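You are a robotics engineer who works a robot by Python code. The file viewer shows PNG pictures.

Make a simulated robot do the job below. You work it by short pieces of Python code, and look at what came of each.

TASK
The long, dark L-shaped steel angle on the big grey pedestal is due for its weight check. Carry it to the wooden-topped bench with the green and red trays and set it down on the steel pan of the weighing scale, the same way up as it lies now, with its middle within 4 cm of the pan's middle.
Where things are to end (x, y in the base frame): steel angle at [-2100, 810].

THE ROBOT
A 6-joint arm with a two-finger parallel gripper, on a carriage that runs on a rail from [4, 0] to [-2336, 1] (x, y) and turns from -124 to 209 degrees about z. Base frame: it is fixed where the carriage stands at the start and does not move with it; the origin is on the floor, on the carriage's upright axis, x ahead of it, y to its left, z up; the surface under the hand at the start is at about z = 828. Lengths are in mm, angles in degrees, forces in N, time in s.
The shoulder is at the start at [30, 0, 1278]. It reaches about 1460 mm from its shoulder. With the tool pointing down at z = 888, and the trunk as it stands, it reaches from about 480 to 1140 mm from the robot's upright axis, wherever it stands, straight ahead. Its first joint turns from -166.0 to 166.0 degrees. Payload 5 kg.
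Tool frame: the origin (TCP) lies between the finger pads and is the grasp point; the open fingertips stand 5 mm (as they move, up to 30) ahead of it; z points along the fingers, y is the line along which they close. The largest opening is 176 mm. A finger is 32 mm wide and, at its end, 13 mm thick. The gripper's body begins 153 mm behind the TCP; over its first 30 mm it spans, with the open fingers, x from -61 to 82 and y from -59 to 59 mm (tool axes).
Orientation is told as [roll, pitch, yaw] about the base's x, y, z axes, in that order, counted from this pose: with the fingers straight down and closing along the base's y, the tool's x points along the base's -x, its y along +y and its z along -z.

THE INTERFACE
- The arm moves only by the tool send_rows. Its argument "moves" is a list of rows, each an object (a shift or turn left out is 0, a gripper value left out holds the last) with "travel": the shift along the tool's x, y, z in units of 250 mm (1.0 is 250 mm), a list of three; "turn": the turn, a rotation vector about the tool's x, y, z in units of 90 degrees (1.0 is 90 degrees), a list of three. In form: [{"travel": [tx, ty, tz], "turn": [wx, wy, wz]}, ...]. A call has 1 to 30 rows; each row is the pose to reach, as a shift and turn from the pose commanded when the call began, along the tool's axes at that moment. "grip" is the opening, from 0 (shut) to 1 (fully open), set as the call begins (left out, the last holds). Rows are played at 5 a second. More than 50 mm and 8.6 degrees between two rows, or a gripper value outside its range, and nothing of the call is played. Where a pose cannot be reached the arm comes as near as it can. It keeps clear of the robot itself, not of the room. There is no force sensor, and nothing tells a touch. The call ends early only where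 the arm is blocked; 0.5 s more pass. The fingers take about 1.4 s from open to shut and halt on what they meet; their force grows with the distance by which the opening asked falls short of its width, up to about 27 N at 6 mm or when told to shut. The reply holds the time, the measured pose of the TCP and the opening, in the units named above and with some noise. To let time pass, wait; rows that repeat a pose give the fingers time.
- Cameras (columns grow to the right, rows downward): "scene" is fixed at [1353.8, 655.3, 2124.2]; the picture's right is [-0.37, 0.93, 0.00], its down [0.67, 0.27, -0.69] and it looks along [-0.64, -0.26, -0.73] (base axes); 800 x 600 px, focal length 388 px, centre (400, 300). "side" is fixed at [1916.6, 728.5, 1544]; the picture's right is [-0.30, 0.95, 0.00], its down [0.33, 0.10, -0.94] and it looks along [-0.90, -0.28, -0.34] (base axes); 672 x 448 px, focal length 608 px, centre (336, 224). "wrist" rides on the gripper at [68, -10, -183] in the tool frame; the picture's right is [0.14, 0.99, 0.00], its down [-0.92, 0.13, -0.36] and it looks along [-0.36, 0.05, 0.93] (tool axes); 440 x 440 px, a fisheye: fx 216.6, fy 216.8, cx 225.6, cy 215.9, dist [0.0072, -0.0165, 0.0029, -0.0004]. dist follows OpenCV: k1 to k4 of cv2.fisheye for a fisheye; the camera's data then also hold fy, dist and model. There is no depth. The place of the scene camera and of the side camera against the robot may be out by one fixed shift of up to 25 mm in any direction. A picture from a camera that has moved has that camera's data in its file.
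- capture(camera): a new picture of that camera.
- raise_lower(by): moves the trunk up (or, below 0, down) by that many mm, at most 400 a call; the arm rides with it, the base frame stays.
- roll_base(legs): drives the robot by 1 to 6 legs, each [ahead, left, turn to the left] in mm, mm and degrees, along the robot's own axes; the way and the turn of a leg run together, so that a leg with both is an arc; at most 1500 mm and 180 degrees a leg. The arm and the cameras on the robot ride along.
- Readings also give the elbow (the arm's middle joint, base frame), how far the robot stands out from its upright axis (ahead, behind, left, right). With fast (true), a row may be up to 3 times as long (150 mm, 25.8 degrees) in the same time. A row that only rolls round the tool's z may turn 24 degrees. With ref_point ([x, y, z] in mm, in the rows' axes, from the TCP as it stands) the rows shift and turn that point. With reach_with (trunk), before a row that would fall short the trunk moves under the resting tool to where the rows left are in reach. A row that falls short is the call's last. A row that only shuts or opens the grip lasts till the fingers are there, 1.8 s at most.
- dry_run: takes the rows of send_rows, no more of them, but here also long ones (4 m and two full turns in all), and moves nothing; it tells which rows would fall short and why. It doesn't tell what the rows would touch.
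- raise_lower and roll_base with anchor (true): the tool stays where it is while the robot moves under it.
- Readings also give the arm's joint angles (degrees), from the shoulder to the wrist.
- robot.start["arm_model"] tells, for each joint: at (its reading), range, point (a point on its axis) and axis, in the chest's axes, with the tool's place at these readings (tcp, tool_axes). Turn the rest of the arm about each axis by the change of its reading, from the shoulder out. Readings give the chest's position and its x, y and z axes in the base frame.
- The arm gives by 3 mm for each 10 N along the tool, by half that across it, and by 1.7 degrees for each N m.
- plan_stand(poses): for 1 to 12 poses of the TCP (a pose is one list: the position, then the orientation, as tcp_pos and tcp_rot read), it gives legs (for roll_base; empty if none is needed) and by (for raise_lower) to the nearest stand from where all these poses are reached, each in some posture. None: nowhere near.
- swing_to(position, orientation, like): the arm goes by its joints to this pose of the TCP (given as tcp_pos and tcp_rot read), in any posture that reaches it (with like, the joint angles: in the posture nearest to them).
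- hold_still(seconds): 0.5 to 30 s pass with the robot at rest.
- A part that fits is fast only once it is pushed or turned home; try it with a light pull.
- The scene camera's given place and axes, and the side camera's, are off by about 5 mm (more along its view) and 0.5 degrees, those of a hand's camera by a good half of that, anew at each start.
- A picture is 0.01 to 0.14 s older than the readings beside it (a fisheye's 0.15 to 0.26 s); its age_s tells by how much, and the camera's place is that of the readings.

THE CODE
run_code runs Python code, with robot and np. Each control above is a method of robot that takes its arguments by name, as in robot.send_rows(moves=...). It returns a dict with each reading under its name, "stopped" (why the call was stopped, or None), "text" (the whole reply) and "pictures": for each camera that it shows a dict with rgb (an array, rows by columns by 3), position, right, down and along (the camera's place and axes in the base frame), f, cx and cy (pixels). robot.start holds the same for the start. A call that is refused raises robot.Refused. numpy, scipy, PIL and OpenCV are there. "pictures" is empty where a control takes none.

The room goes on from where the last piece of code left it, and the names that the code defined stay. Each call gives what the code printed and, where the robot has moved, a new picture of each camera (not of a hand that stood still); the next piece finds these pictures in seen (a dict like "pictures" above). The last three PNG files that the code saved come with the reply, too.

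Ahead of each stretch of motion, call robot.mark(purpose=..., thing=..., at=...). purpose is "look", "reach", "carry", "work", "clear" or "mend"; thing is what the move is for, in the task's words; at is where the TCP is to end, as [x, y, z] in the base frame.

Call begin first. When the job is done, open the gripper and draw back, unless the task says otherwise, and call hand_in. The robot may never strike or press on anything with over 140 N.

Request:
begin()

```text
The code runs in /workdir/runs/start0.
t: 0.0
tcp_pos: [607.8, -307.0, 1130.4]
tcp_rot: [-0.1, -0.1, 0.0]
opening: 175.7
joint angles: [28.0, 28.8, 0.0, 116.9, 0.0, 34.4, -28.0]
elbow: [339.5, -164.1, 1824.6]
trunk travel left (down, up): [-245.0, 105.0]
robot x, y, heading: [0.1, -1.6, -0.0]
stands out: [679.0, 2566.0, 352.0, 427.0]
chest position: [-0.9, -0.1, 1277.6]
chest axes: [[1.0, 0.0, 0.0], [0.0, 1.0, 0.0], [0.0, 0.0, 1.0]]
at 0 s; pictures: scene, wrist, side
```

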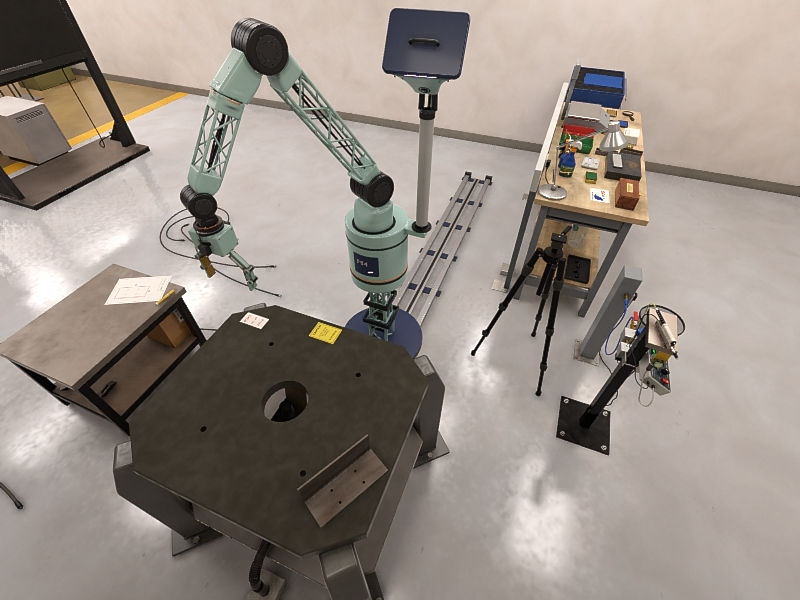

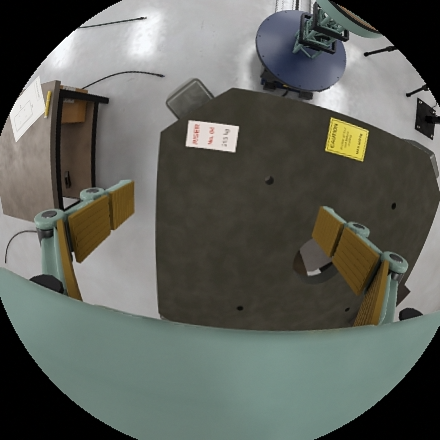

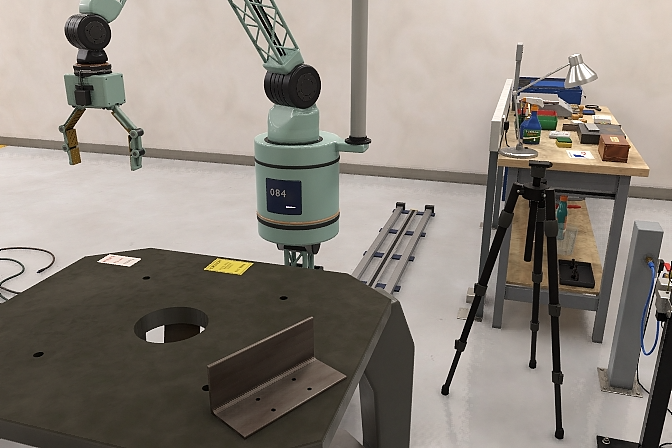

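```python
import numpy as np, cv2
from PIL import Image
s=robot.start
for k,v in s.items():
    if k not in('pictures','text'): print(k,v)
for k,p in s['pictures'].items():
    print(k,{a:b for a,b in p.items() if a!='rgb'})
P=s['pictures']
def crop(p,box,sc,name):
    im=Image.fromarray(p['rgb']).crop(box)
    im=im.resize((im.width*sc,im.height*sc),Image.LANCZOS); im.save(name)
crop(P['scene'],(520,50,680,240),6,'a.png')
crop(P['side'],(480,40,672,200),6,'b.png')
crop(P['side'],(190,300,370,448),6,'c.png')
```

```text
stopped None
t 0.0
tcp_pos [607.8, -307.0, 1130.4]
tcp_rot [-0.1, -0.1, 0.0]
opening 175.7
joint angles [28.0, 28.8, 0.0, 116.9, 0.0, 34.4, -28.0]
elbow [339.5, -164.1, 1824.6]
trunk travel left (down, up) [-245.0, 105.0]
robot x, y, heading [0.1, -1.6, -0.0]
stands out [679.0, 2566.0, 352.0, 427.0]
chest position [-0.9, -0.1, 1277.6]
chest axes [[1.0, 0.0, 0.0], [0.0, 1.0, 0.0], [0.0, 0.0, 1.0]]
arm_model {'at': [28.0, 28.78, 0.0, 116.87, -0.01, 34.35, -28.0], 'range': [[-164.0, 164.0], [-84.0, 118.0], [0.0, 0.0], [2.0, 147.0], [-164.0, 164.0], [-115.0, 115.0], [-172.0, 172.0]], 'point': [[30.0, 0.0, -178.0], [30.0, 0.0, 0.0], [112.8, -44.1, 170.8], [341.0, -165.4, 547.7], [448.8, -222.7, 448.8], [608.1, -307.4, 184.7], [608.1, -307.4, 114.7]], 'axis': [[0.0, 0.0, -1.0], [0.4695, 0.8829, 0.0], [0.0, 0.0, 0.0], [0.4695, 0.8829, 0.0], [0.4982, -0.2649, -0.8256], [0.4694, 0.883, -0.0001], [0.0, 0.0, -1.0]], 'slides': [False, False, False, False, False, False, False], 'tcp': [608.1, -307.4, -148.3], 'tool_axes': [[-1.0, -0.0001, 0.0], [-0.0001, 1.0, 0.0], [0.0, 0.0, -1.0]]}
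scene {'position': array([1353.8,  655.3, 2124.2]), 'right': array([-0.374 ,  0.9274,  0.    ]), 'down': array([ 0.6726,  0.2712, -0.6885]), 'along': array([-0.6385, -0.2575, -0.7252]), 'f': 388.3, 'cx': 400.0, 'cy': 300.0, 'age_s': 0.095}
wrist {'position': array([ 541.2, -317.5, 1312.6]), 'right': array([-0.1377,  0.9905,  0.0015]), 'down': array([0.9235, 0.1278, 0.3617]), 'along': array([ 0.358 ,  0.0511, -0.9323]), 'f': 216.6, 'cx': 225.6, 'cy': 215.9, 'fy': 216.8, 'dist': array([ 0.0072, -0.0165,  0.0029, -0.0004]), 'model': 'fisheye', 'age_s': 0.238}
side {'position': array([1916.6,  728.5, 1544. ]), 'right': array([-0.2986,  0.9544,  0.    ]), 'down': array([ 0.3268,  0.1022, -0.9395]), 'along': array([-0.8967, -0.2805, -0.3424]), 'f': 608.5, 'cx': 336.0, 'cy': 224.0, 'age_s': 0.075}
at 0 s; pictures: a.png, b.png, c.png
```

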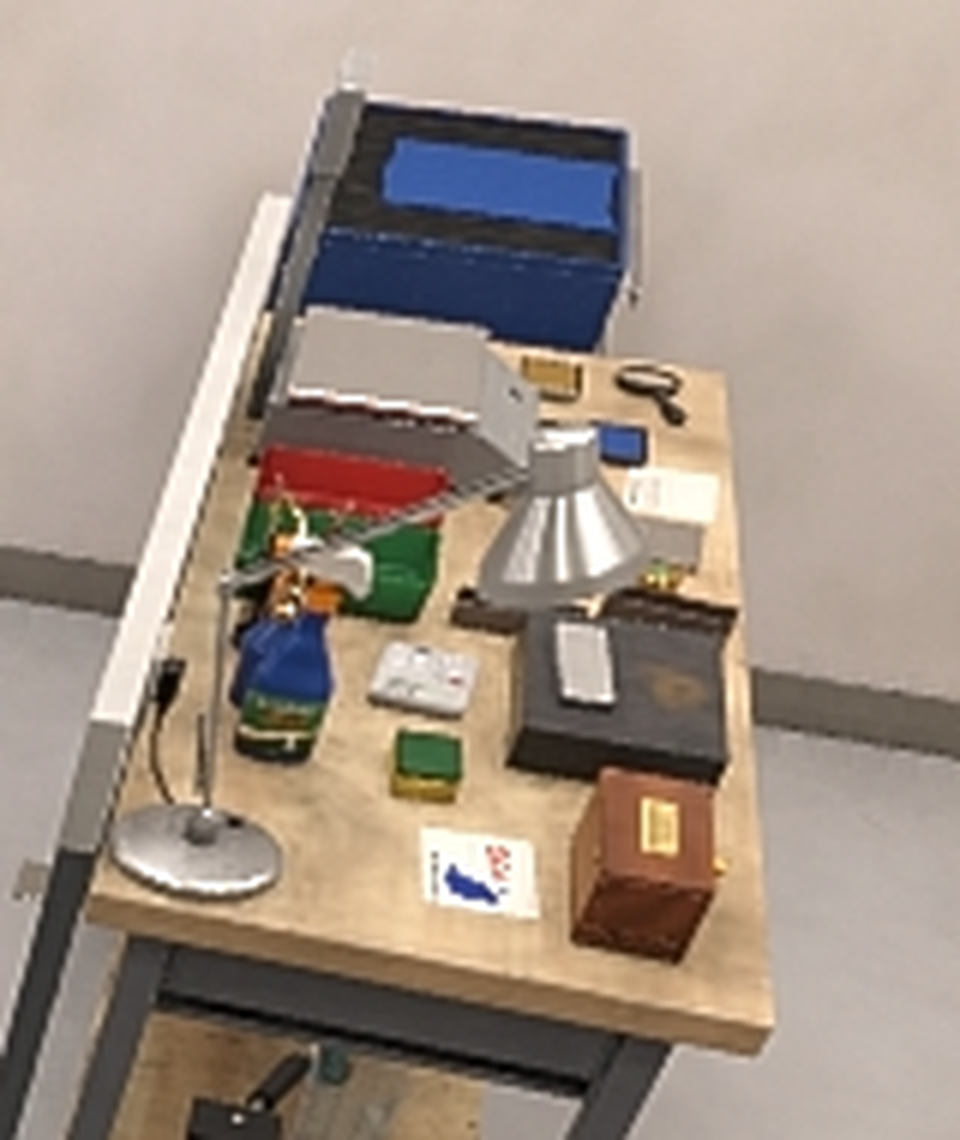

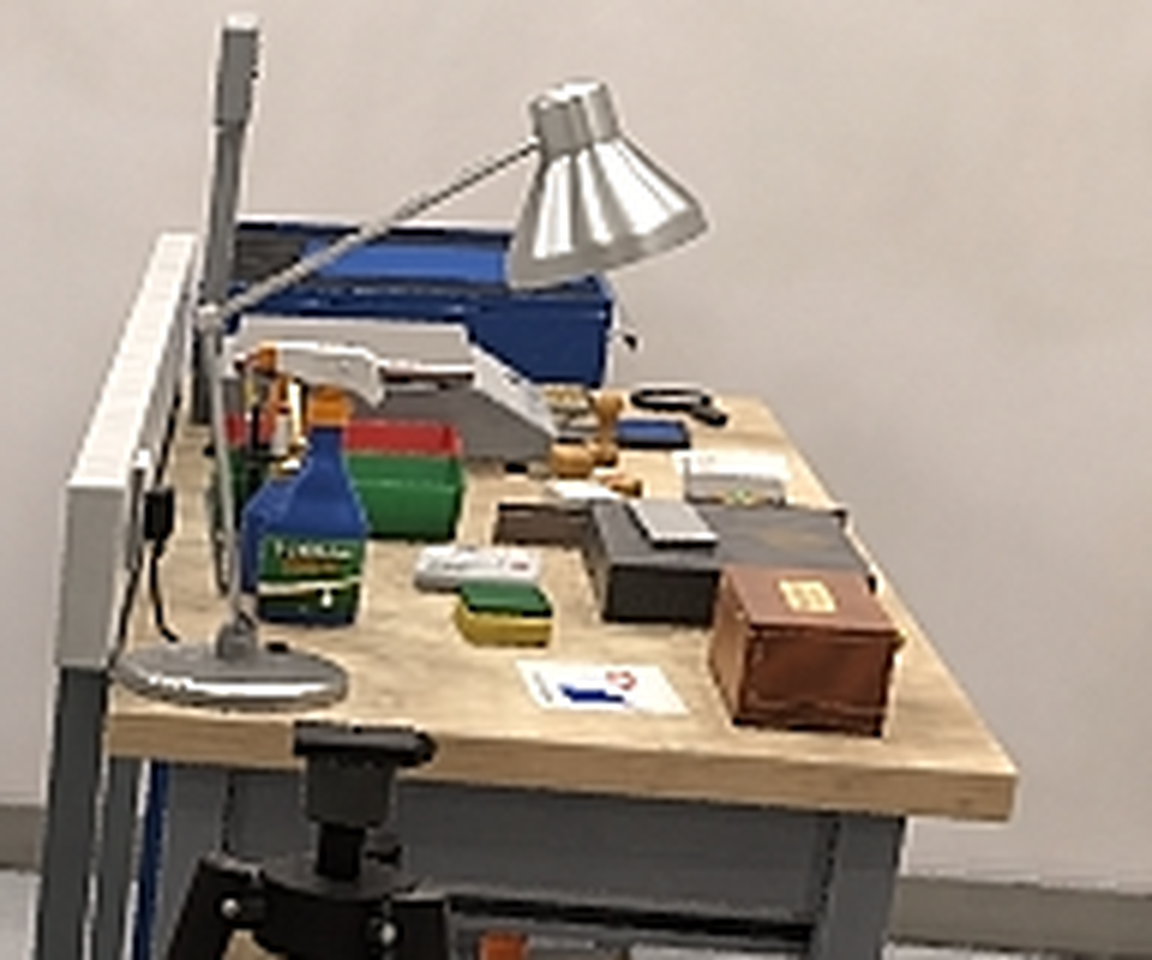

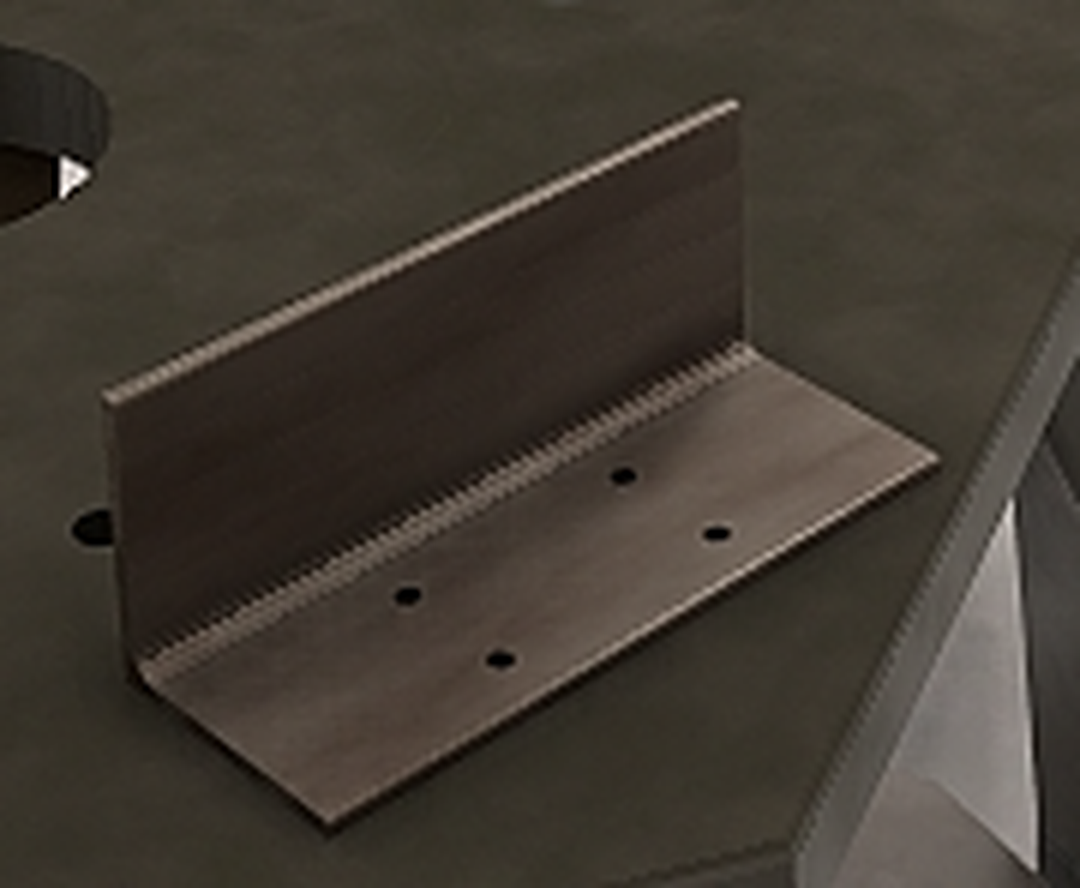

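```python
def avg(cam,n=8):
    L=[robot.capture(camera=cam)['pictures'][cam] for i in range(n)]
    p=dict(L[-1]); p['rgb']=np.mean([l['rgb'].astype(float) for l in L],0).round().astype(np.uint8)
    return p
A={c:avg(c) for c in('scene','side','wrist')}
def crop(p,box,sc,name,gam=1.0,grid=10):
    a=p['rgb'].astype(float)/255
    a=(a**gam*255).astype(np.uint8)
    im=Image.fromarray(a).crop(box)
    im=im.resize((im.width*sc,im.height*sc),Image.BICUBIC)
    from PIL import ImageDraw
    d=ImageDraw.Draw(im)
    if grid:
        for x in range((box[0]//grid+1)*grid,box[2],grid):
            X=(x-box[0]+0.5)*sc; d.line([(X,0),(X,6)],fill=(255,255,0)); d.text((X+2,6),str(x),fill=(255,255,0))
        for y in range((box[1]//grid+1)*grid,box[3],grid):
            Y=(y-box[1]+0.5)*sc; d.line([(0,Y),(6,Y)],fill=(255,255,0)); d.text((8,Y-4),str(y),fill=(255,255,0))
    im.save(name)
crop(A['scene'],(285,425,400,540),9,'a.png',0.7)
crop(A['scene'],(550,85,630,145),14,'b.png')
crop(A['side'],(495,70,605,135),11,'c.png')
```

```text
at 0 s; pictures: a.png, b.png, c.png
```

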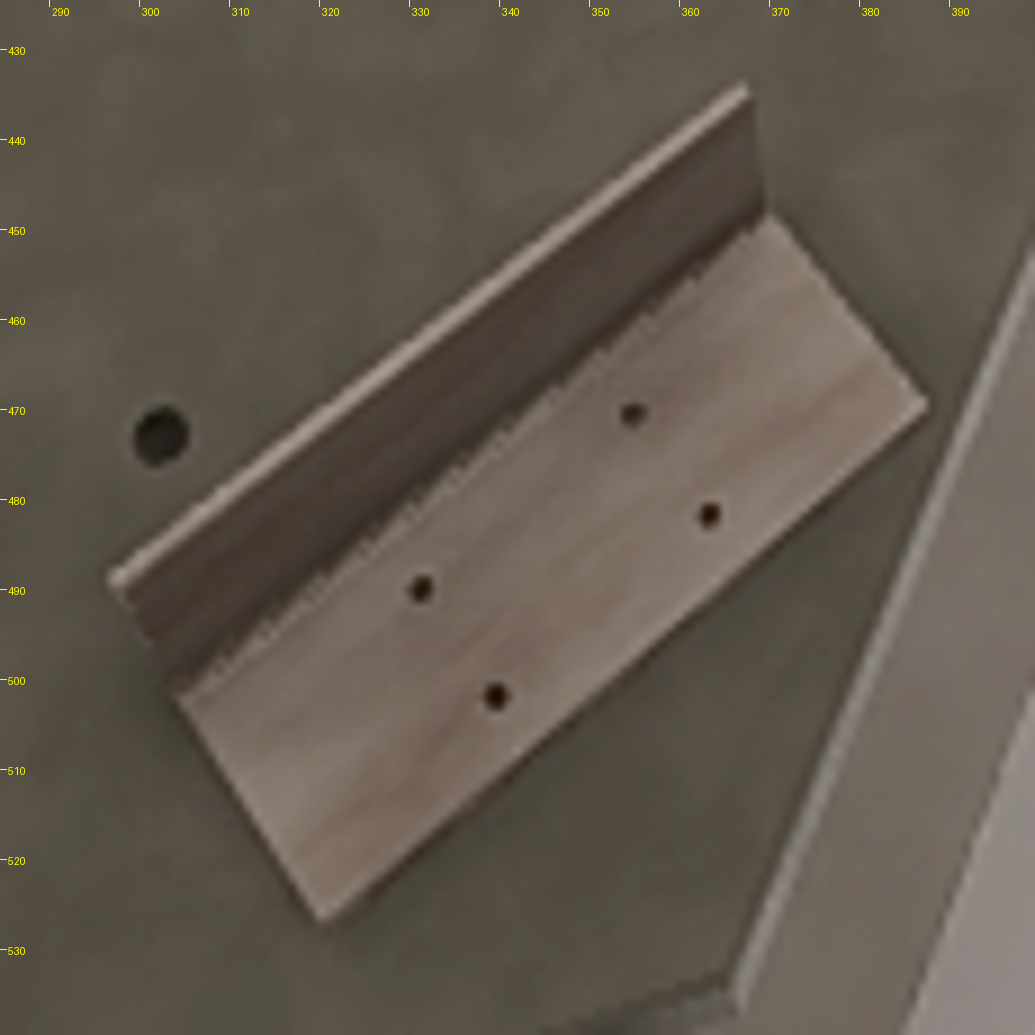

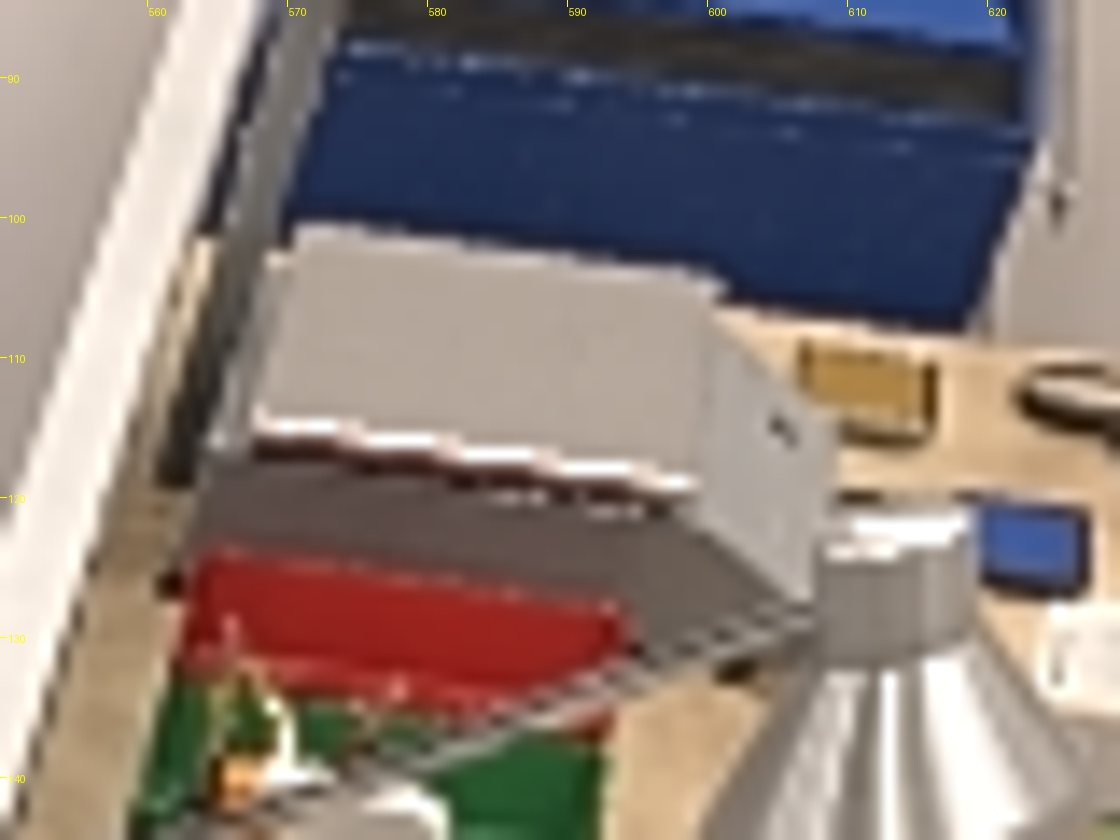

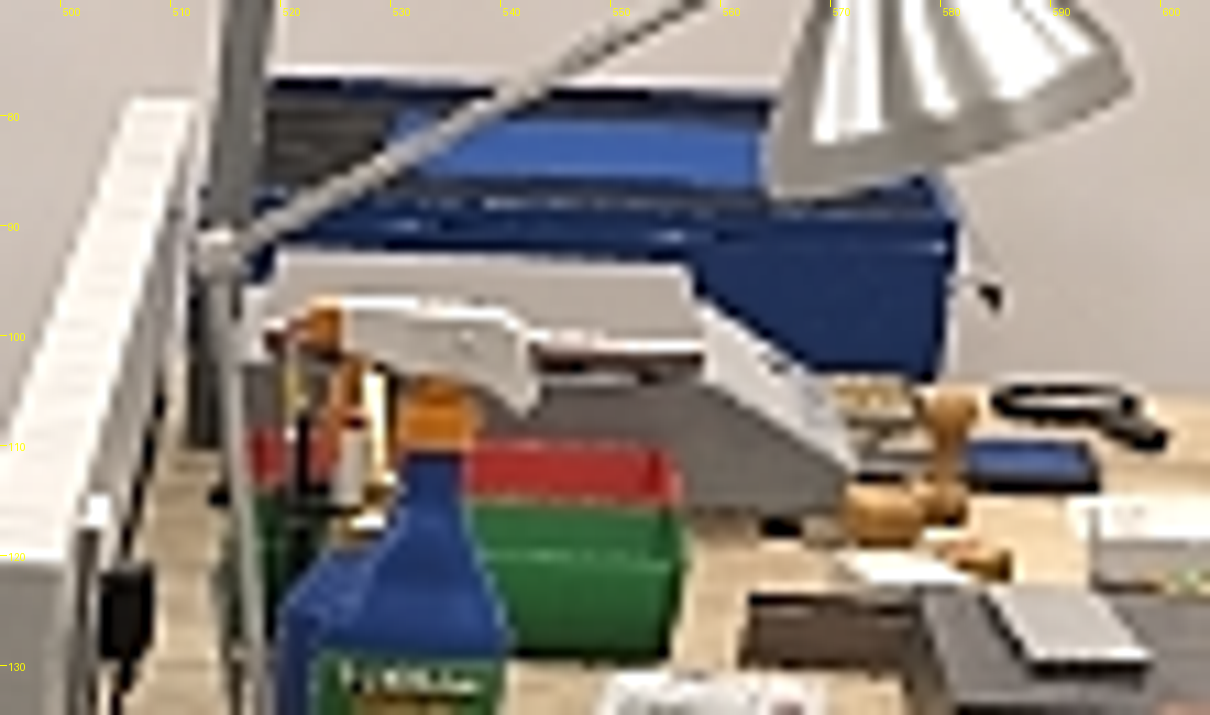

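```python
def ray(p,u,v):
    if p.get('model')=='fisheye':
        K=np.array([[p['f'],0,p['cx']],[0,p['fy'],p['cy']],[0,0,1]])
        x=(u-p['cx'])/p['f']; y=(v-p['cy'])/p['fy']; td=np.hypot(x,y); k=p['dist']; t=td
        for i in range(20): t=td/(1+k[0]*t**2+k[1]*t**4+k[2]*t**6+k[3]*t**8)
        s_=np.sin(t)/max(td,1e-9)
        d=p['right']*x*s_+p['down']*y*s_+p['along']*np.cos(t)
    else:
        d=p['right']*(u-p['cx'])/p['f']+p['down']*(v-p['cy'])/p['f']+p['along']
    return np.array(p['position'],float),d/np.linalg.norm(d)
def proj(p,X):
    d=np.array(X,float)-p['position']; x,y,z=d@p['right'],d@p['down'],d@p['along']
    if p.get('model')=='fisheye':
        r=np.hypot(x,y); t=np.arctan2(r,z); k=p['dist']; td=t*(1+k[0]*t**2+k[1]*t**4+k[2]*t**6+k[3]*t**8)
        return np.array([p['cx']+p['f']*td*x/r,p['cy']+p['fy']*td*y/r])
    return np.array([p['cx']+p['f']*x/z,p['cy']+p['f']*y/z])
def onz(p,u,v,z):
    o,d=ray(p,u,v); return o+d*(z-o[2])/d[2]
def tri(*obs):
    M=np.zeros((3,3));b=np.zeros(3);R=[]
    for p,u,v in obs:
        o,d=ray(p,u,v);Q=np.eye(3)-np.outer(d,d);M+=Q;b+=Q@o;R.append((o,Q))
    X=np.linalg.solve(M,b); return X.round(1),[round(float(np.linalg.norm(Q@(X-o))),1) for o,Q in R]
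np.set_printoptions(suppress=True,precision=1)
sc,sd,wr=A['scene'],A['side'],A['wrist']
def c1(x,y): return (285+x/9-0.5,425+y/9-0.5)
def c2(x,y): return (190+x/6-0.5,300+y/6-0.5)
pairs={'top near':((113,580),(110,398)),'top far':((746,88),(735,102)),'flat near':((322,922),(330,822)),'flat far':((929,404),(940,457)),
'h1':((421,589),(407,596)),'h2':((632,413),(623,476)),'h3':((496,696),(500,660)),'h4':((709,515),(716,534)),'inner near':((180,700),(140,672)),'inner far':((769,212),(746,345))}
for k,(a,b) in pairs.items():
    print(k,tri((sc,*c1(*a)),(sd,*c2(*b))),onz(sc,*c1(*a),834),onz(sd,*c2(*b),834))
print('pan')
for k,a,b in [('far left',(570.5,100.5),(519.5,92.5)),('far right',(601,104.5),(557,93.5)),('near right',(599,119),(558.5,101)),('near left',(567.5,114.5),(518,100))]:
    print(k,tri((sc,*a),(sd,*b)))
for z in (950,1000,1050): print(z,proj(sc,[-2100,810,z]),proj(sd,[-2100,810,z]))
def c3(x,y): return (520+x/6-.5,50+y/6-.5)
def c4(x,y): return (480+x/6-.5,40+y/6-.5)
for k,a,b in [('bench near right',(773,1025),(1016,775)),('bench near left',(88,900),(108,725)),('bench far right',(725,372),(762,398)),('lamp top',(565,435),(572,90)),('rail near top L',(92,718),(68,488)),('rail far top L',(262,195),(163,235)),('post top',(355,55),(240,20)),('lamp elbow',(226,580),(210,318)),('toolbox',(625,265),(610,285))]:
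    print(k,tri((sc,*c3(*a)),(sd,*c4(*b))))
print('tripod',tri((sc,559,236),(sd,540,163)))
print('post',tri((sc,633,272),(sd,648,226)))
print('hole',tri((sc,271,344),(sd,146,278),(wr,269,180)),onz(sc,271,344,828),onz(sd,146,278,828),onz(wr,269,180,828))
crop(sc,(480,40,700,260),5,'a.png',grid=20)
crop(sd,(470,30,672,230),5,'b.png',grid=20)
crop(wr,(0,0,440,440),2,'c.png',grid=20)
```

```text
top near (array([1119.3,  245.9,  953.2]), [0.8, 0.8]) [1095.7  203.3  834. ] [958.4 149.6 834. ]
top far (array([898.5, 360.6, 952.6]), [0.9, 0.9]) [852.2 331.7 834. ] [694.4 285.7 834. ]
flat near (array([1164.6,  331.7,  860.4]), [0.8, 0.8]) [1160.9  324.2  834. ] [1135.5  317.3  834. ]
flat far (array([943.2, 446.2, 859.9]), [1.4, 1.4]) [934.5 443.3 834. ] [906.5 434.1 834. ]
h1 (array([1064.6,  311.3,  861.3]), [0.4, 0.4]) [1058.2  304.2  834. ] [1030.5  294.2  834. ]
h2 (array([985.3, 351.4, 860.8]), [0.6, 0.6]) [977.3 345.6 834. ] [948.8 336.  834. ]
h3 (array([1084.9,  350.8,  861.4]), [0.5, 0.5]) [1078.9  344.7  834. ] [1051.6  335.1  834. ]
h4 (array([1006.3,  391.2,  861.2]), [0.9, 0.9]) [998.6 386.4 834. ] [970.1 376.7 834. ]
inner near (array([1126.2,  254.4,  865.1]), [0.9, 0.9]) [1120.3  245.4  834. ] [1090.1  231.7  834. ]
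inner far (array([903. , 365.4, 862.3]), [1.4, 1.4]) [892.6 360.2 834. ] [861.  348.8 834. ]
pan
far left (array([-2051.4,   679.6,  1021.8]), [6.6, 6.6])
far right (array([-2035.6,   897.7,  1027.1]), [6.8, 6.8])
near right (array([-1763.3,   898.5,  1021.5]), [5.9, 5.9])
near left (array([-1780.3,   682.2,  1015.1]), [9.5, 9.5])
950 [584.7 110.5] [541.5 103.9]
1000 [587.  103.7] [542.4  95.8]
1050 [589.3  96.7] [543.3  87.6]
bench near right (array([-758.3, 1231.7,  908.8]), [5.8, 5.8])
bench near left (array([-754.4,  633.7,  899.1]), [5.4, 5.4])
bench far right (array([-2303.7,  1213.7,   927.8]), [6.8, 6.8])
lamp top (array([-842.2,  896.2, 1343.2]), [3.9, 3.9])
rail near top L (array([-784.2,  590.8, 1063.6]), [6.8, 6.8])
rail far top L (array([-2267.8,   587.4,  1078.1]), [6.1, 6.1])
post top (array([-1966.1,   651.4,  1320.2]), [5.7, 5.7])
lamp elbow (array([-853. ,  673.1, 1178.5]), [4.0, 4.0])
toolbox (array([-2298.8,  1048.4,  1039.4]), [6.8, 6.8])
tripod (array([-283.9,  793.5, 1013.8]), [2.6, 2.6])
post (array([-499.4, 1216.9,  749.5]), [6.6, 6.6])
hole (array([ 635.4, -209.2,  832.6]), [12.3, 8.3, 11.1]) [ 646.9 -207.8  828. ] [ 614.2 -229.1  828. ] [ 625.8 -204.1  828. ]
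at 0 s; pictures: a.png, b.png, c.png
```

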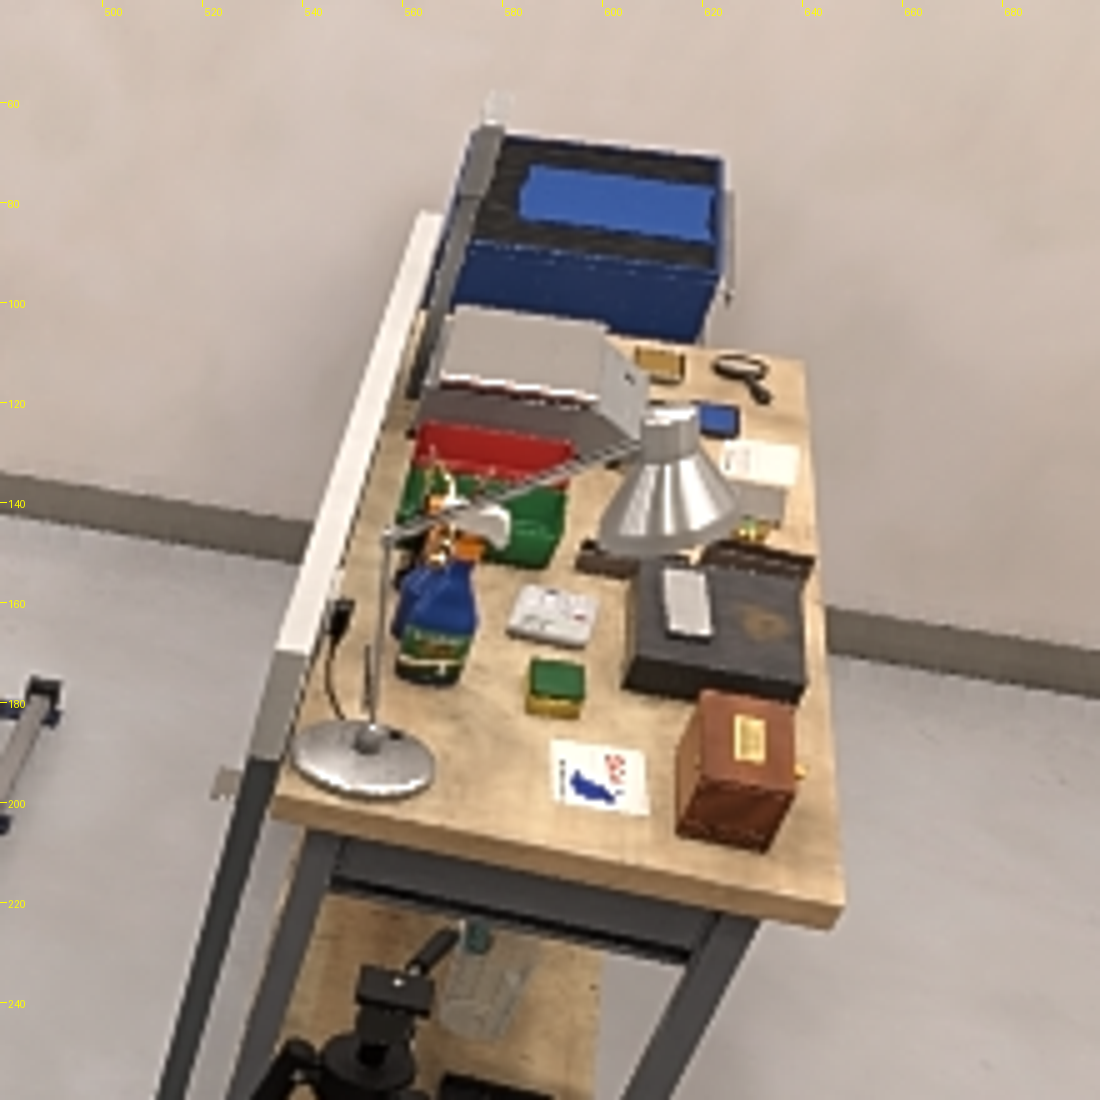

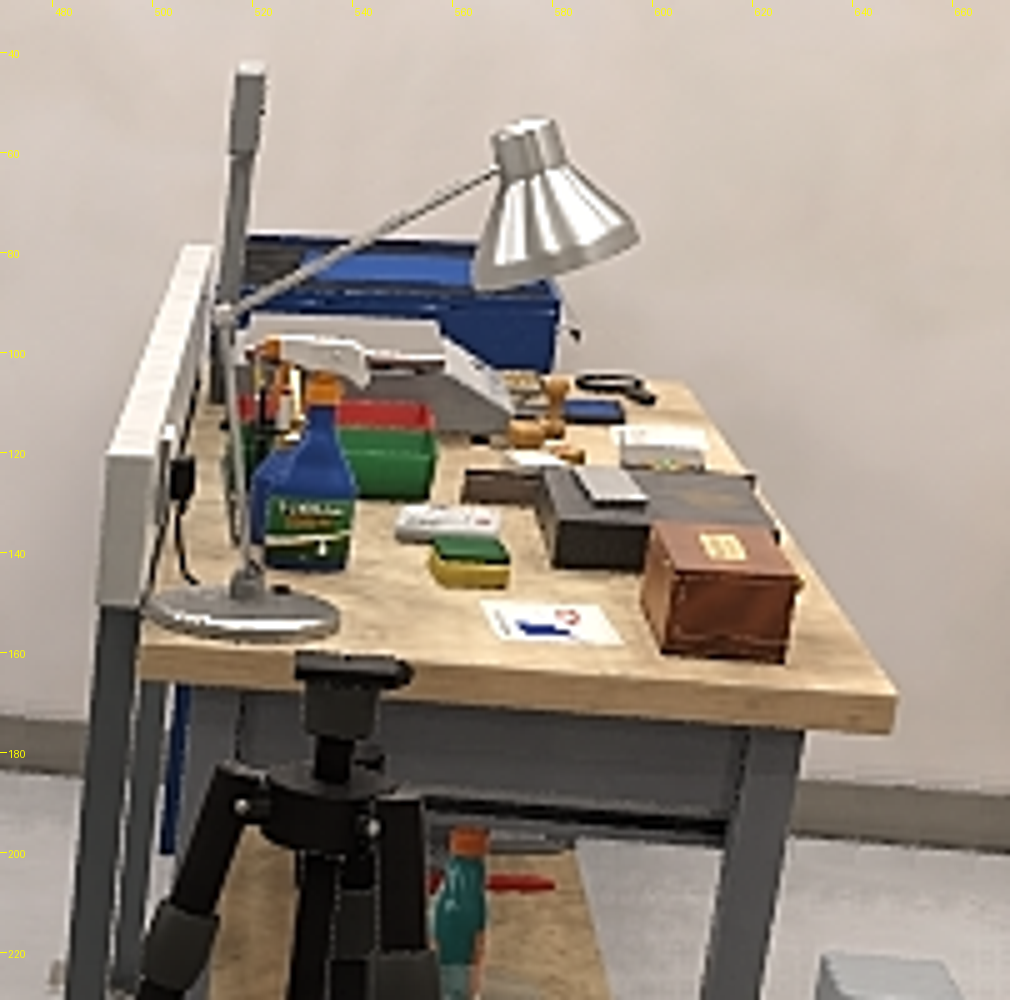

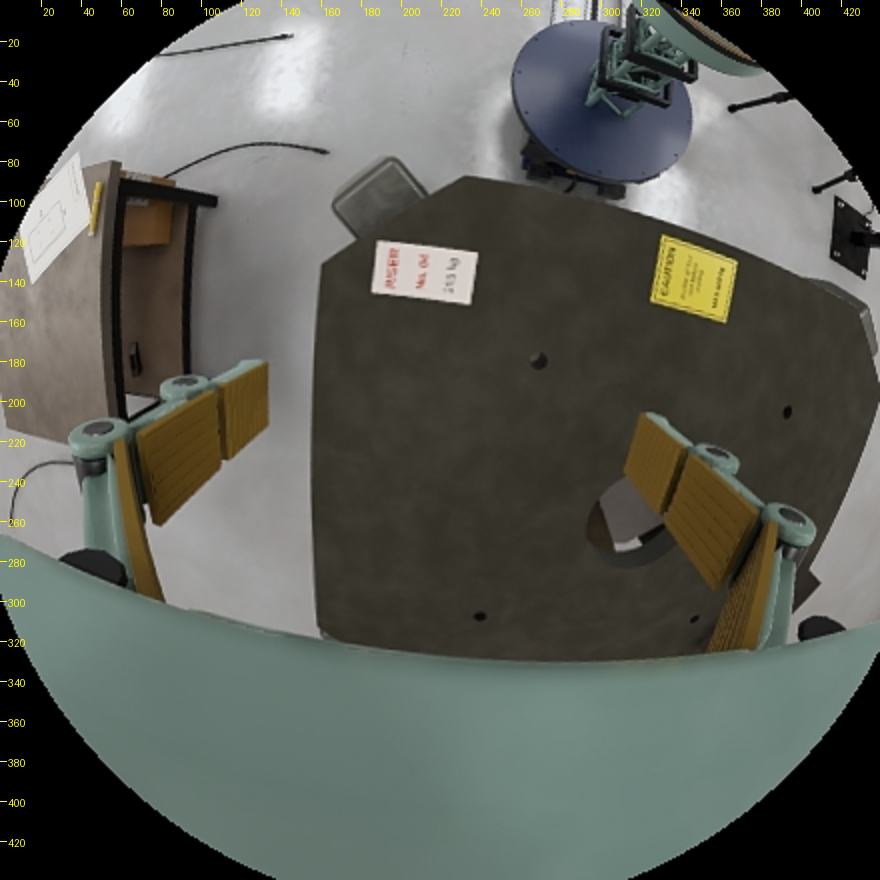

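```python
crop(sc,(190,240,380,440),6,'a.png',0.7)
crop(sd,(20,230,320,400),4,'b.png',0.7)
crop(sd,(50,50,170,180),8,'c.png',0.8)
print('pole',tri((sc,421,229),(sd,357,141)))
```

```text
pole (array([  48.8,  220.8, 1123.2]), [5.4, 5.4])
at 0 s; pictures: a.png, b.png, c.png
```

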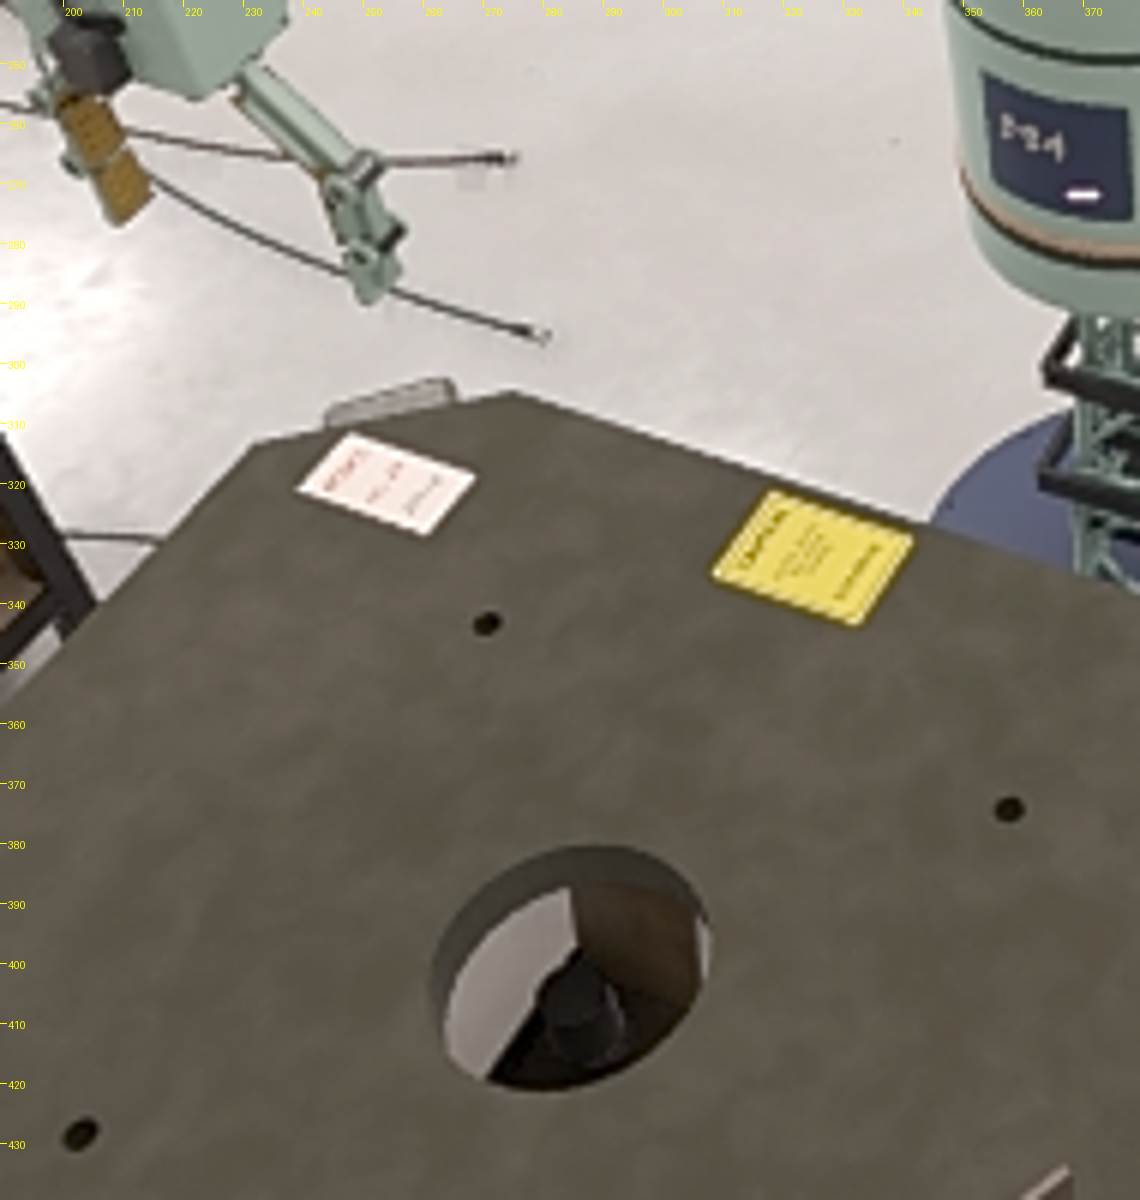

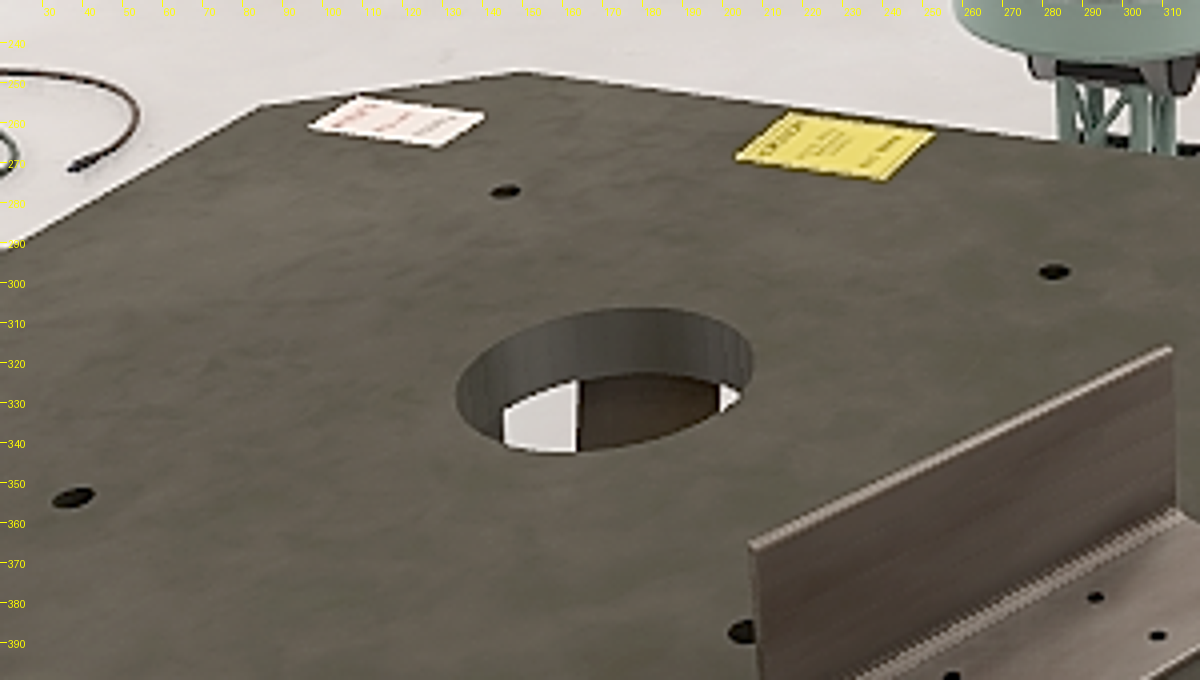

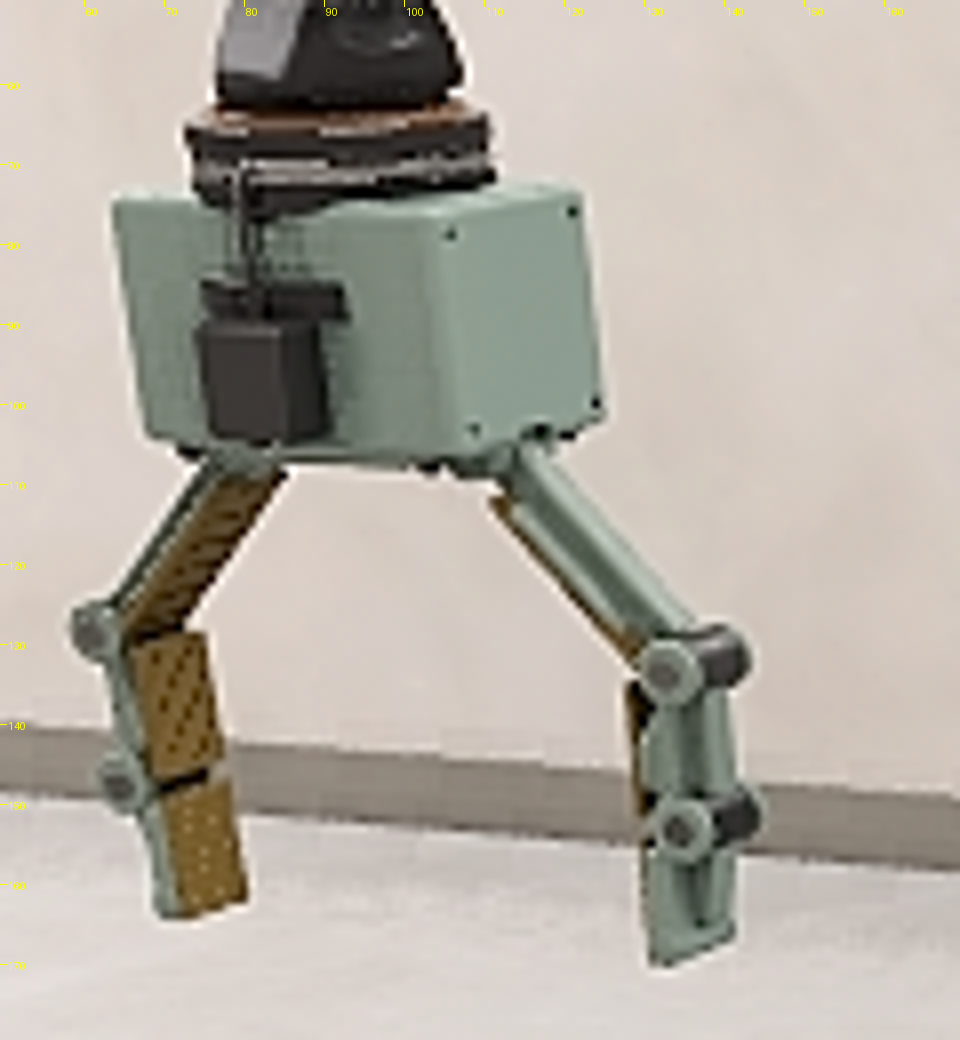

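```python
from scipy.optimize import least_squares
from scipy.spatial.transform import Rotation as Rot
def a_(x,y): return (190+x/6-.5,240+y/6-.5)
def b_(x,y): return (20+x/4-.5,230+y/4-.5)
def w_(x,y): return (x/2-.5,y/2-.5)
def g_(x,y): return (50+x/8-.5,50+y/8-.5)
# name: obs dict, prior (x,y,z with sigma)
pts={}
ped=[((349,431),(360,95),(377,240)),((477,474),(486,115),(478,252)),((427,536),(440,148),(471,305)),((295,489),(307,127),(371,292)),
((771,490),(791,111),(662,235)),((915,538),(937,133),(738,260)),((859,627),(885,181),(726,323)),((710,574),(735,158),(650,301)),
((487,623),(506,191),(539,360)),((1009,809),(1054,272),(787,412)),((80,1134),(73,497),(480,616)),((516,391),(523,71),(466,176)),((254,443),(262,105),(322,264))]
for i,(a,b,w) in enumerate(ped): pts['p%d'%i]=dict(obs={'sc':a_(*a),'sd':b_(*b),'wr':w_(*w)},z=(828,2))
pts['hole4']=dict(obs={'sc':c1(161,436),'sd':b_(748,632),'wr':w_(695,619)},z=(828,2))
for k,(a,b) in pairs.items(): pts[k]=dict(obs={'sc':c1(*a),'sd':c2(*b)})
pts['tipL1']=dict(obs={'sc':a_(119,226),'sd':g_(187,917),'wr':w_(268,424)},xyz=([607.8+16,-307-88,1125.4],2))
pts['tipL2']=dict(obs={'sc':a_(152,200),'sd':g_(249,901),'wr':w_(267,362)},xyz=([607.8-16,-307-88,1125.4],2))
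for k,a,b in [('pan FL',(570.5,100.5),(519.5,92.5)),('pan FR',(601,104.5),(557,93.5)),('pan NR',(599,119),(558.5,101)),('pan NL',(567.5,114.5),(518,100))]:
    pts[k]=dict(obs={'sc':a,'sd':b})
for k,a,b in [('bench near right',(773,1025),(1016,775)),('bench near left',(88,900),(108,725)),('bench far right',(725,372),(762,398)),('lamp top',(565,435),(572,90)),('rail near top L',(92,718),(68,488)),('rail far top L',(262,195),(163,235)),('post top',(355,55),(240,20)),('lamp elbow',(226,580),(210,318)),('toolbox',(625,265),(610,285))]:
    pts[k]=dict(obs={'sc':c3(*a),'sd':c4(*b)},s=1.0)
cams0={'sc':sc,'sd':sd,'wr':wr}
def adj(p,dp,dr):
    q=dict(p);R=Rot.from_rotvec(np.radians(dr)).as_matrix()
    q['position']=p['position']+dp
    for k in('right','down','along'): q[k]=R@p[k]
    return q
names=list(pts)
def unpack(x):
    c={'sc':adj(sc,x[0:3]+x[3:6],x[6:9]),'sd':adj(sd,x[0:3]+x[9:12],x[12:15]),'wr':adj(wr,x[15:18],x[18:21])}
    return c,dict(zip(names,x[21:].reshape(-1,3)))
def res(x):
    c,X=unpack(x)
    r=[x[0:3]/14,x[3:6]/5,x[6:9]/.4,x[9:12]/5,x[12:15]/.4,x[15:18]/3,x[18:21]/.3]
    for n in names:
        d=pts[n]
        for k,uv in d['obs'].items(): r.append((proj(c[k],X[n])-np.array(uv)-(0.5 if k!='wr' else 0))/d.get('s',.5))
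        if 'z' in d: r.append([(X[n][2]-d['z'][0])/d['z'][1]])
        if 'xyz' in d: r.append((X[n]-d['xyz'][0])/d['xyz'][1])
    pan=np.array([X['pan '+k] for k in('FL','FR','NR','NL')])
    r.append((pan.mean(0)[:2]-[-2100,810])/6); r.append((pan[:,2]-pan[:,2].mean())/1)
    bz=np.array([X[k][2] for k in('bench near right','bench near left','bench far right')]); r.append((bz-bz.mean())/1)
    r.append([(X['rail near top L'][2]-X['rail far top L'][2])])
    return np.concatenate(r)
x0=np.concatenate([np.zeros(21)]+[tri(*[(cams0[k],*uv) for k,uv in pts[n]['obs'].items()])[0] for n in names])
sol=least_squares(res,x0,loss='soft_l1')
C,X=unpack(sol.x)
print(sol.cost,sol.x[:21].round(2).tolist())
for n in names: print(n,X[n])
```

```text
12.996152004936718 [-4.65, 1.2, -9.02, -3.64, -0.15, -2.67, -0.03, 0.5, -0.01, 2.7, 0.3, 1.44, 0.16, -0.06, -0.24, 1.8, 1.54, -1.07, -0.11, -0.28, 0.02]
p0 [ 518.5 -402.3  828.9]
p1 [ 518.8 -291.8  827.9]
p2 [ 578.8 -290.5  827.2]
p3 [ 577.9 -402.8  828.1]
p4 [451.6 -82.2 829.3]
p5 [449.9  34.4 827.8]
p6 [534.8  34.5 827.5]
p7 [534.  -82.6 828.2]
p8 [ 628.7 -203.9  828. ]
p9 [629.7 196.3 828.2]
p10 [1028.7 -205.2  827.6]
p11 [ 435.1 -316.4  826.8]
p12 [ 551.  -462.8  827. ]
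hole4 [1029.7  196.3  828.1]
top near [1098.3  243.4  929.4]
top far [874.2 360.4 929.2]
flat near [1142.8  329.9  832.8]
flat far [918.1 446.9 833.2]
h1 [1041.4  309.2  834.4]
h2 [960.9 350.5 834.2]
h3 [1062.   349.2  834.3]
h4 [982.2 390.7 834.5]
inner near [1104.3  250.5  838.2]
inner far [877.3 364.8 836. ]
tipL1 [ 622.5 -394.8 1127.4]
tipL2 [ 592.3 -395.8 1125.9]
pan FL [-2254.4   694.    979.3]
pan FR [-2260.    924.6   979.5]
pan NR [-1944.6   923.    979.4]
pan NL [-1940.1   694.9   979.2]
bench near right [-854.5 1261.9  871.7]
bench near left [-826.4  642.9  871.6]
bench far right [-2560.9  1262.5   871.7]
lamp top [-930.9  913.2 1323.8]
rail near top L [-872.8  597.7 1034.5]
rail far top L [-2504.7   597.1  1034.5]
post top [-2164.4   663.5  1292.8]
lamp elbow [-944.2  683.3 1153.2]
toolbox [-2534.1  1084.6   995.1]
at 0 s; pictures: none, as the robot has not moved
```

```python
R0=np.diag([-1.,1,-1])
def RR(rpy): return Rot.from_euler('xyz',rpy,degrees=True).as_matrix()@R0
cmd={'p':np.array([608.0,-307.3,1130.0]),'R':RR([0,0,0])}
def mkrows(poses):
    rows=[]
    for p,R in poses:
        t=cmd['R'].T@(np.array(p)-cmd['p'])/250
        w=Rot.from_matrix(cmd['R'].T@R).as_rotvec(degrees=True)/90
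        rows.append({'travel':[float(v) for v in t],'turn':[float(v) for v in w]})
    return rows
def show(r):
    print({k:r[k] for k in r if k not in('pictures','text','chest axes')})
def go(poses,grip=None,**kw):
    rows=mkrows(poses)
    if grip is not None: kw['grip']=grip
    r=robot.send_rows(moves=rows,**kw)
    cmd['p']=np.array(poses[-1][0],float);cmd['R']=poses[-1][1]
    show(r); return r
def ease(n,a=0.25):
    # trapezoid speed profile
    t=np.linspace(0,1,1001); v=np.minimum(1,np.minimum(t,1-t)/a); s=np.cumsum(v); s=(s-s[0])/(s[-1]-s[0])
    return np.interp(np.arange(1,n+1)/n,t,s)
def bez(ctrl,n,a=0.25):
    ctrl=np.array(ctrl,float); u=np.linspace(0,1,401)
    from scipy.special import comb
    m=len(ctrl)-1
    B=sum(comb(m,i)*((u**i)*(1-u)**(m-i))[:,None]*ctrl[i] for i in range(m+1))
    L=np.r_[0,np.cumsum(np.linalg.norm(np.diff(B,axis=0),axis=1))]
    e=ease(n,a)
    return np.array([np.interp(e*L[-1],L,B[:,k]) for k in range(3)]).T,e
pp,e=bez([cmd['p'],[900,165,1130],[986,302,1090],[986,302,990]],21,0.2)
poses=[(p,RR([0,0,-27.6*min(1,s_/0.9)])) for p,s_ in zip(pp,e)]
print(np.linalg.norm(np.diff(pp,axis=0),axis=1).max())
d=robot.dry_run(moves=mkrows(poses+[(np.array([986,302,875]),RR([0,0,-27.6]))])); print(d['text'])
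```

```text
45.7741444942503
every row is in reach
at 0 s; pictures: scene, wrist, side
```

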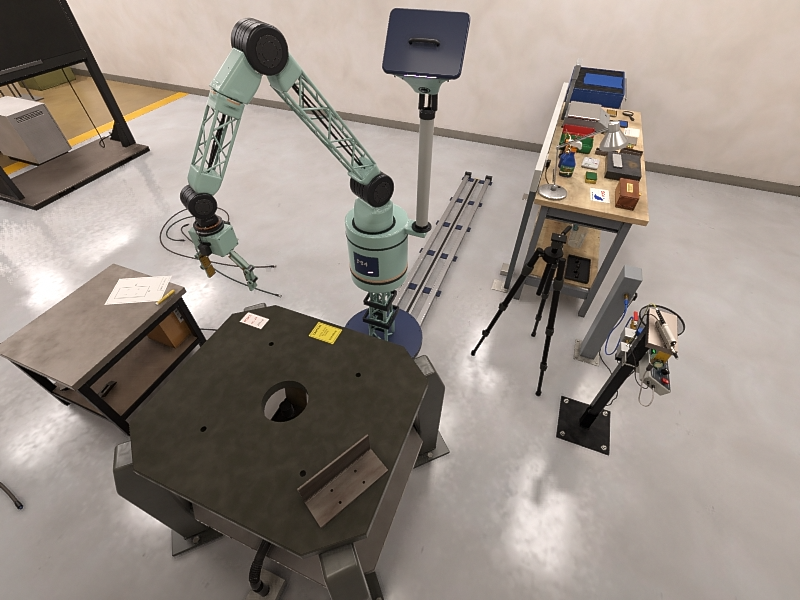

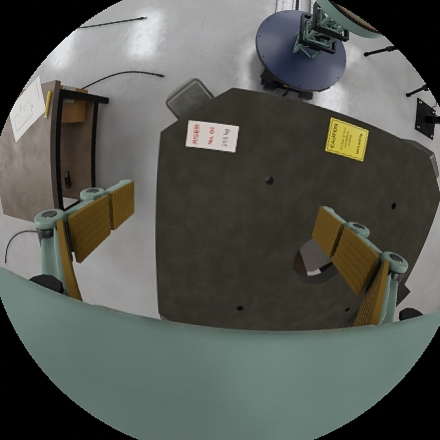

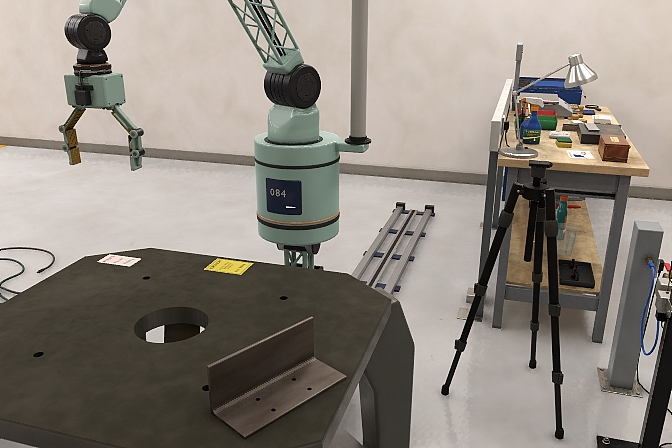

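```python
robot.mark(purpose='reach',thing='steel angle',at=[986,302,876])
r=go(poses,grip=0.28)
B={c:avg(c,4) for c in('scene','side','wrist')}
from PIL import ImageDraw
def overlay(p,rgb,box,sc_,name,P3,gam=.7,off=0.5):
    a=((rgb/255.)**gam*255).astype(np.uint8)
    im=Image.fromarray(a).crop(box); im=im.resize((im.width*sc_,im.height*sc_),Image.BICUBIC); d=ImageDraw.Draw(im)
    for q in P3:
        u,v=(proj(p,q)-box[:2]+(0.5-off))*sc_; d.ellipse([u-3,v-3,u+3,v+3],outline=(255,0,0))
    im.save(name)
w=adj(B['wrist'],sol.x[15:18],sol.x[18:21])
overlay(w,B['wrist']['rgb'],(100,80,360,340),4,'a.png',[X[k] for k in pairs]+[X['hole4'],X['p9']],off=0)
overlay(C['sd'],B['side']['rgb'],(170,150,380,448),4,'b.png',[np.array(r['tcp_pos']),[986,302,929]])
```

```text
{'stopped': None, 't': 4.7, 'tcp_pos': [986.8, 302.4, 989.0], 'tcp_rot': [0.0, 0.1, -27.7], 'opening': 49.1, 'joint angles': [-17.5, 61.1, 0.0, 63.6, 0.2, 55.2, 45.1], 'elbow': [591.8, 175.4, 1551.8], "joints allow a turn about the tool's z of": [120.0, -210.0], 'trunk travel left (down, up)': [-245.0, 105.0], 'robot x, y, heading': [0.1, -1.6, -0.0], 'stands out': [1052.0, 2566.0, 373.0, 247.0], 'chest position': [-0.7, -0.0, 1277.6]}
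at 5 s; pictures: scene, wrist, side, a.png, b.png
```

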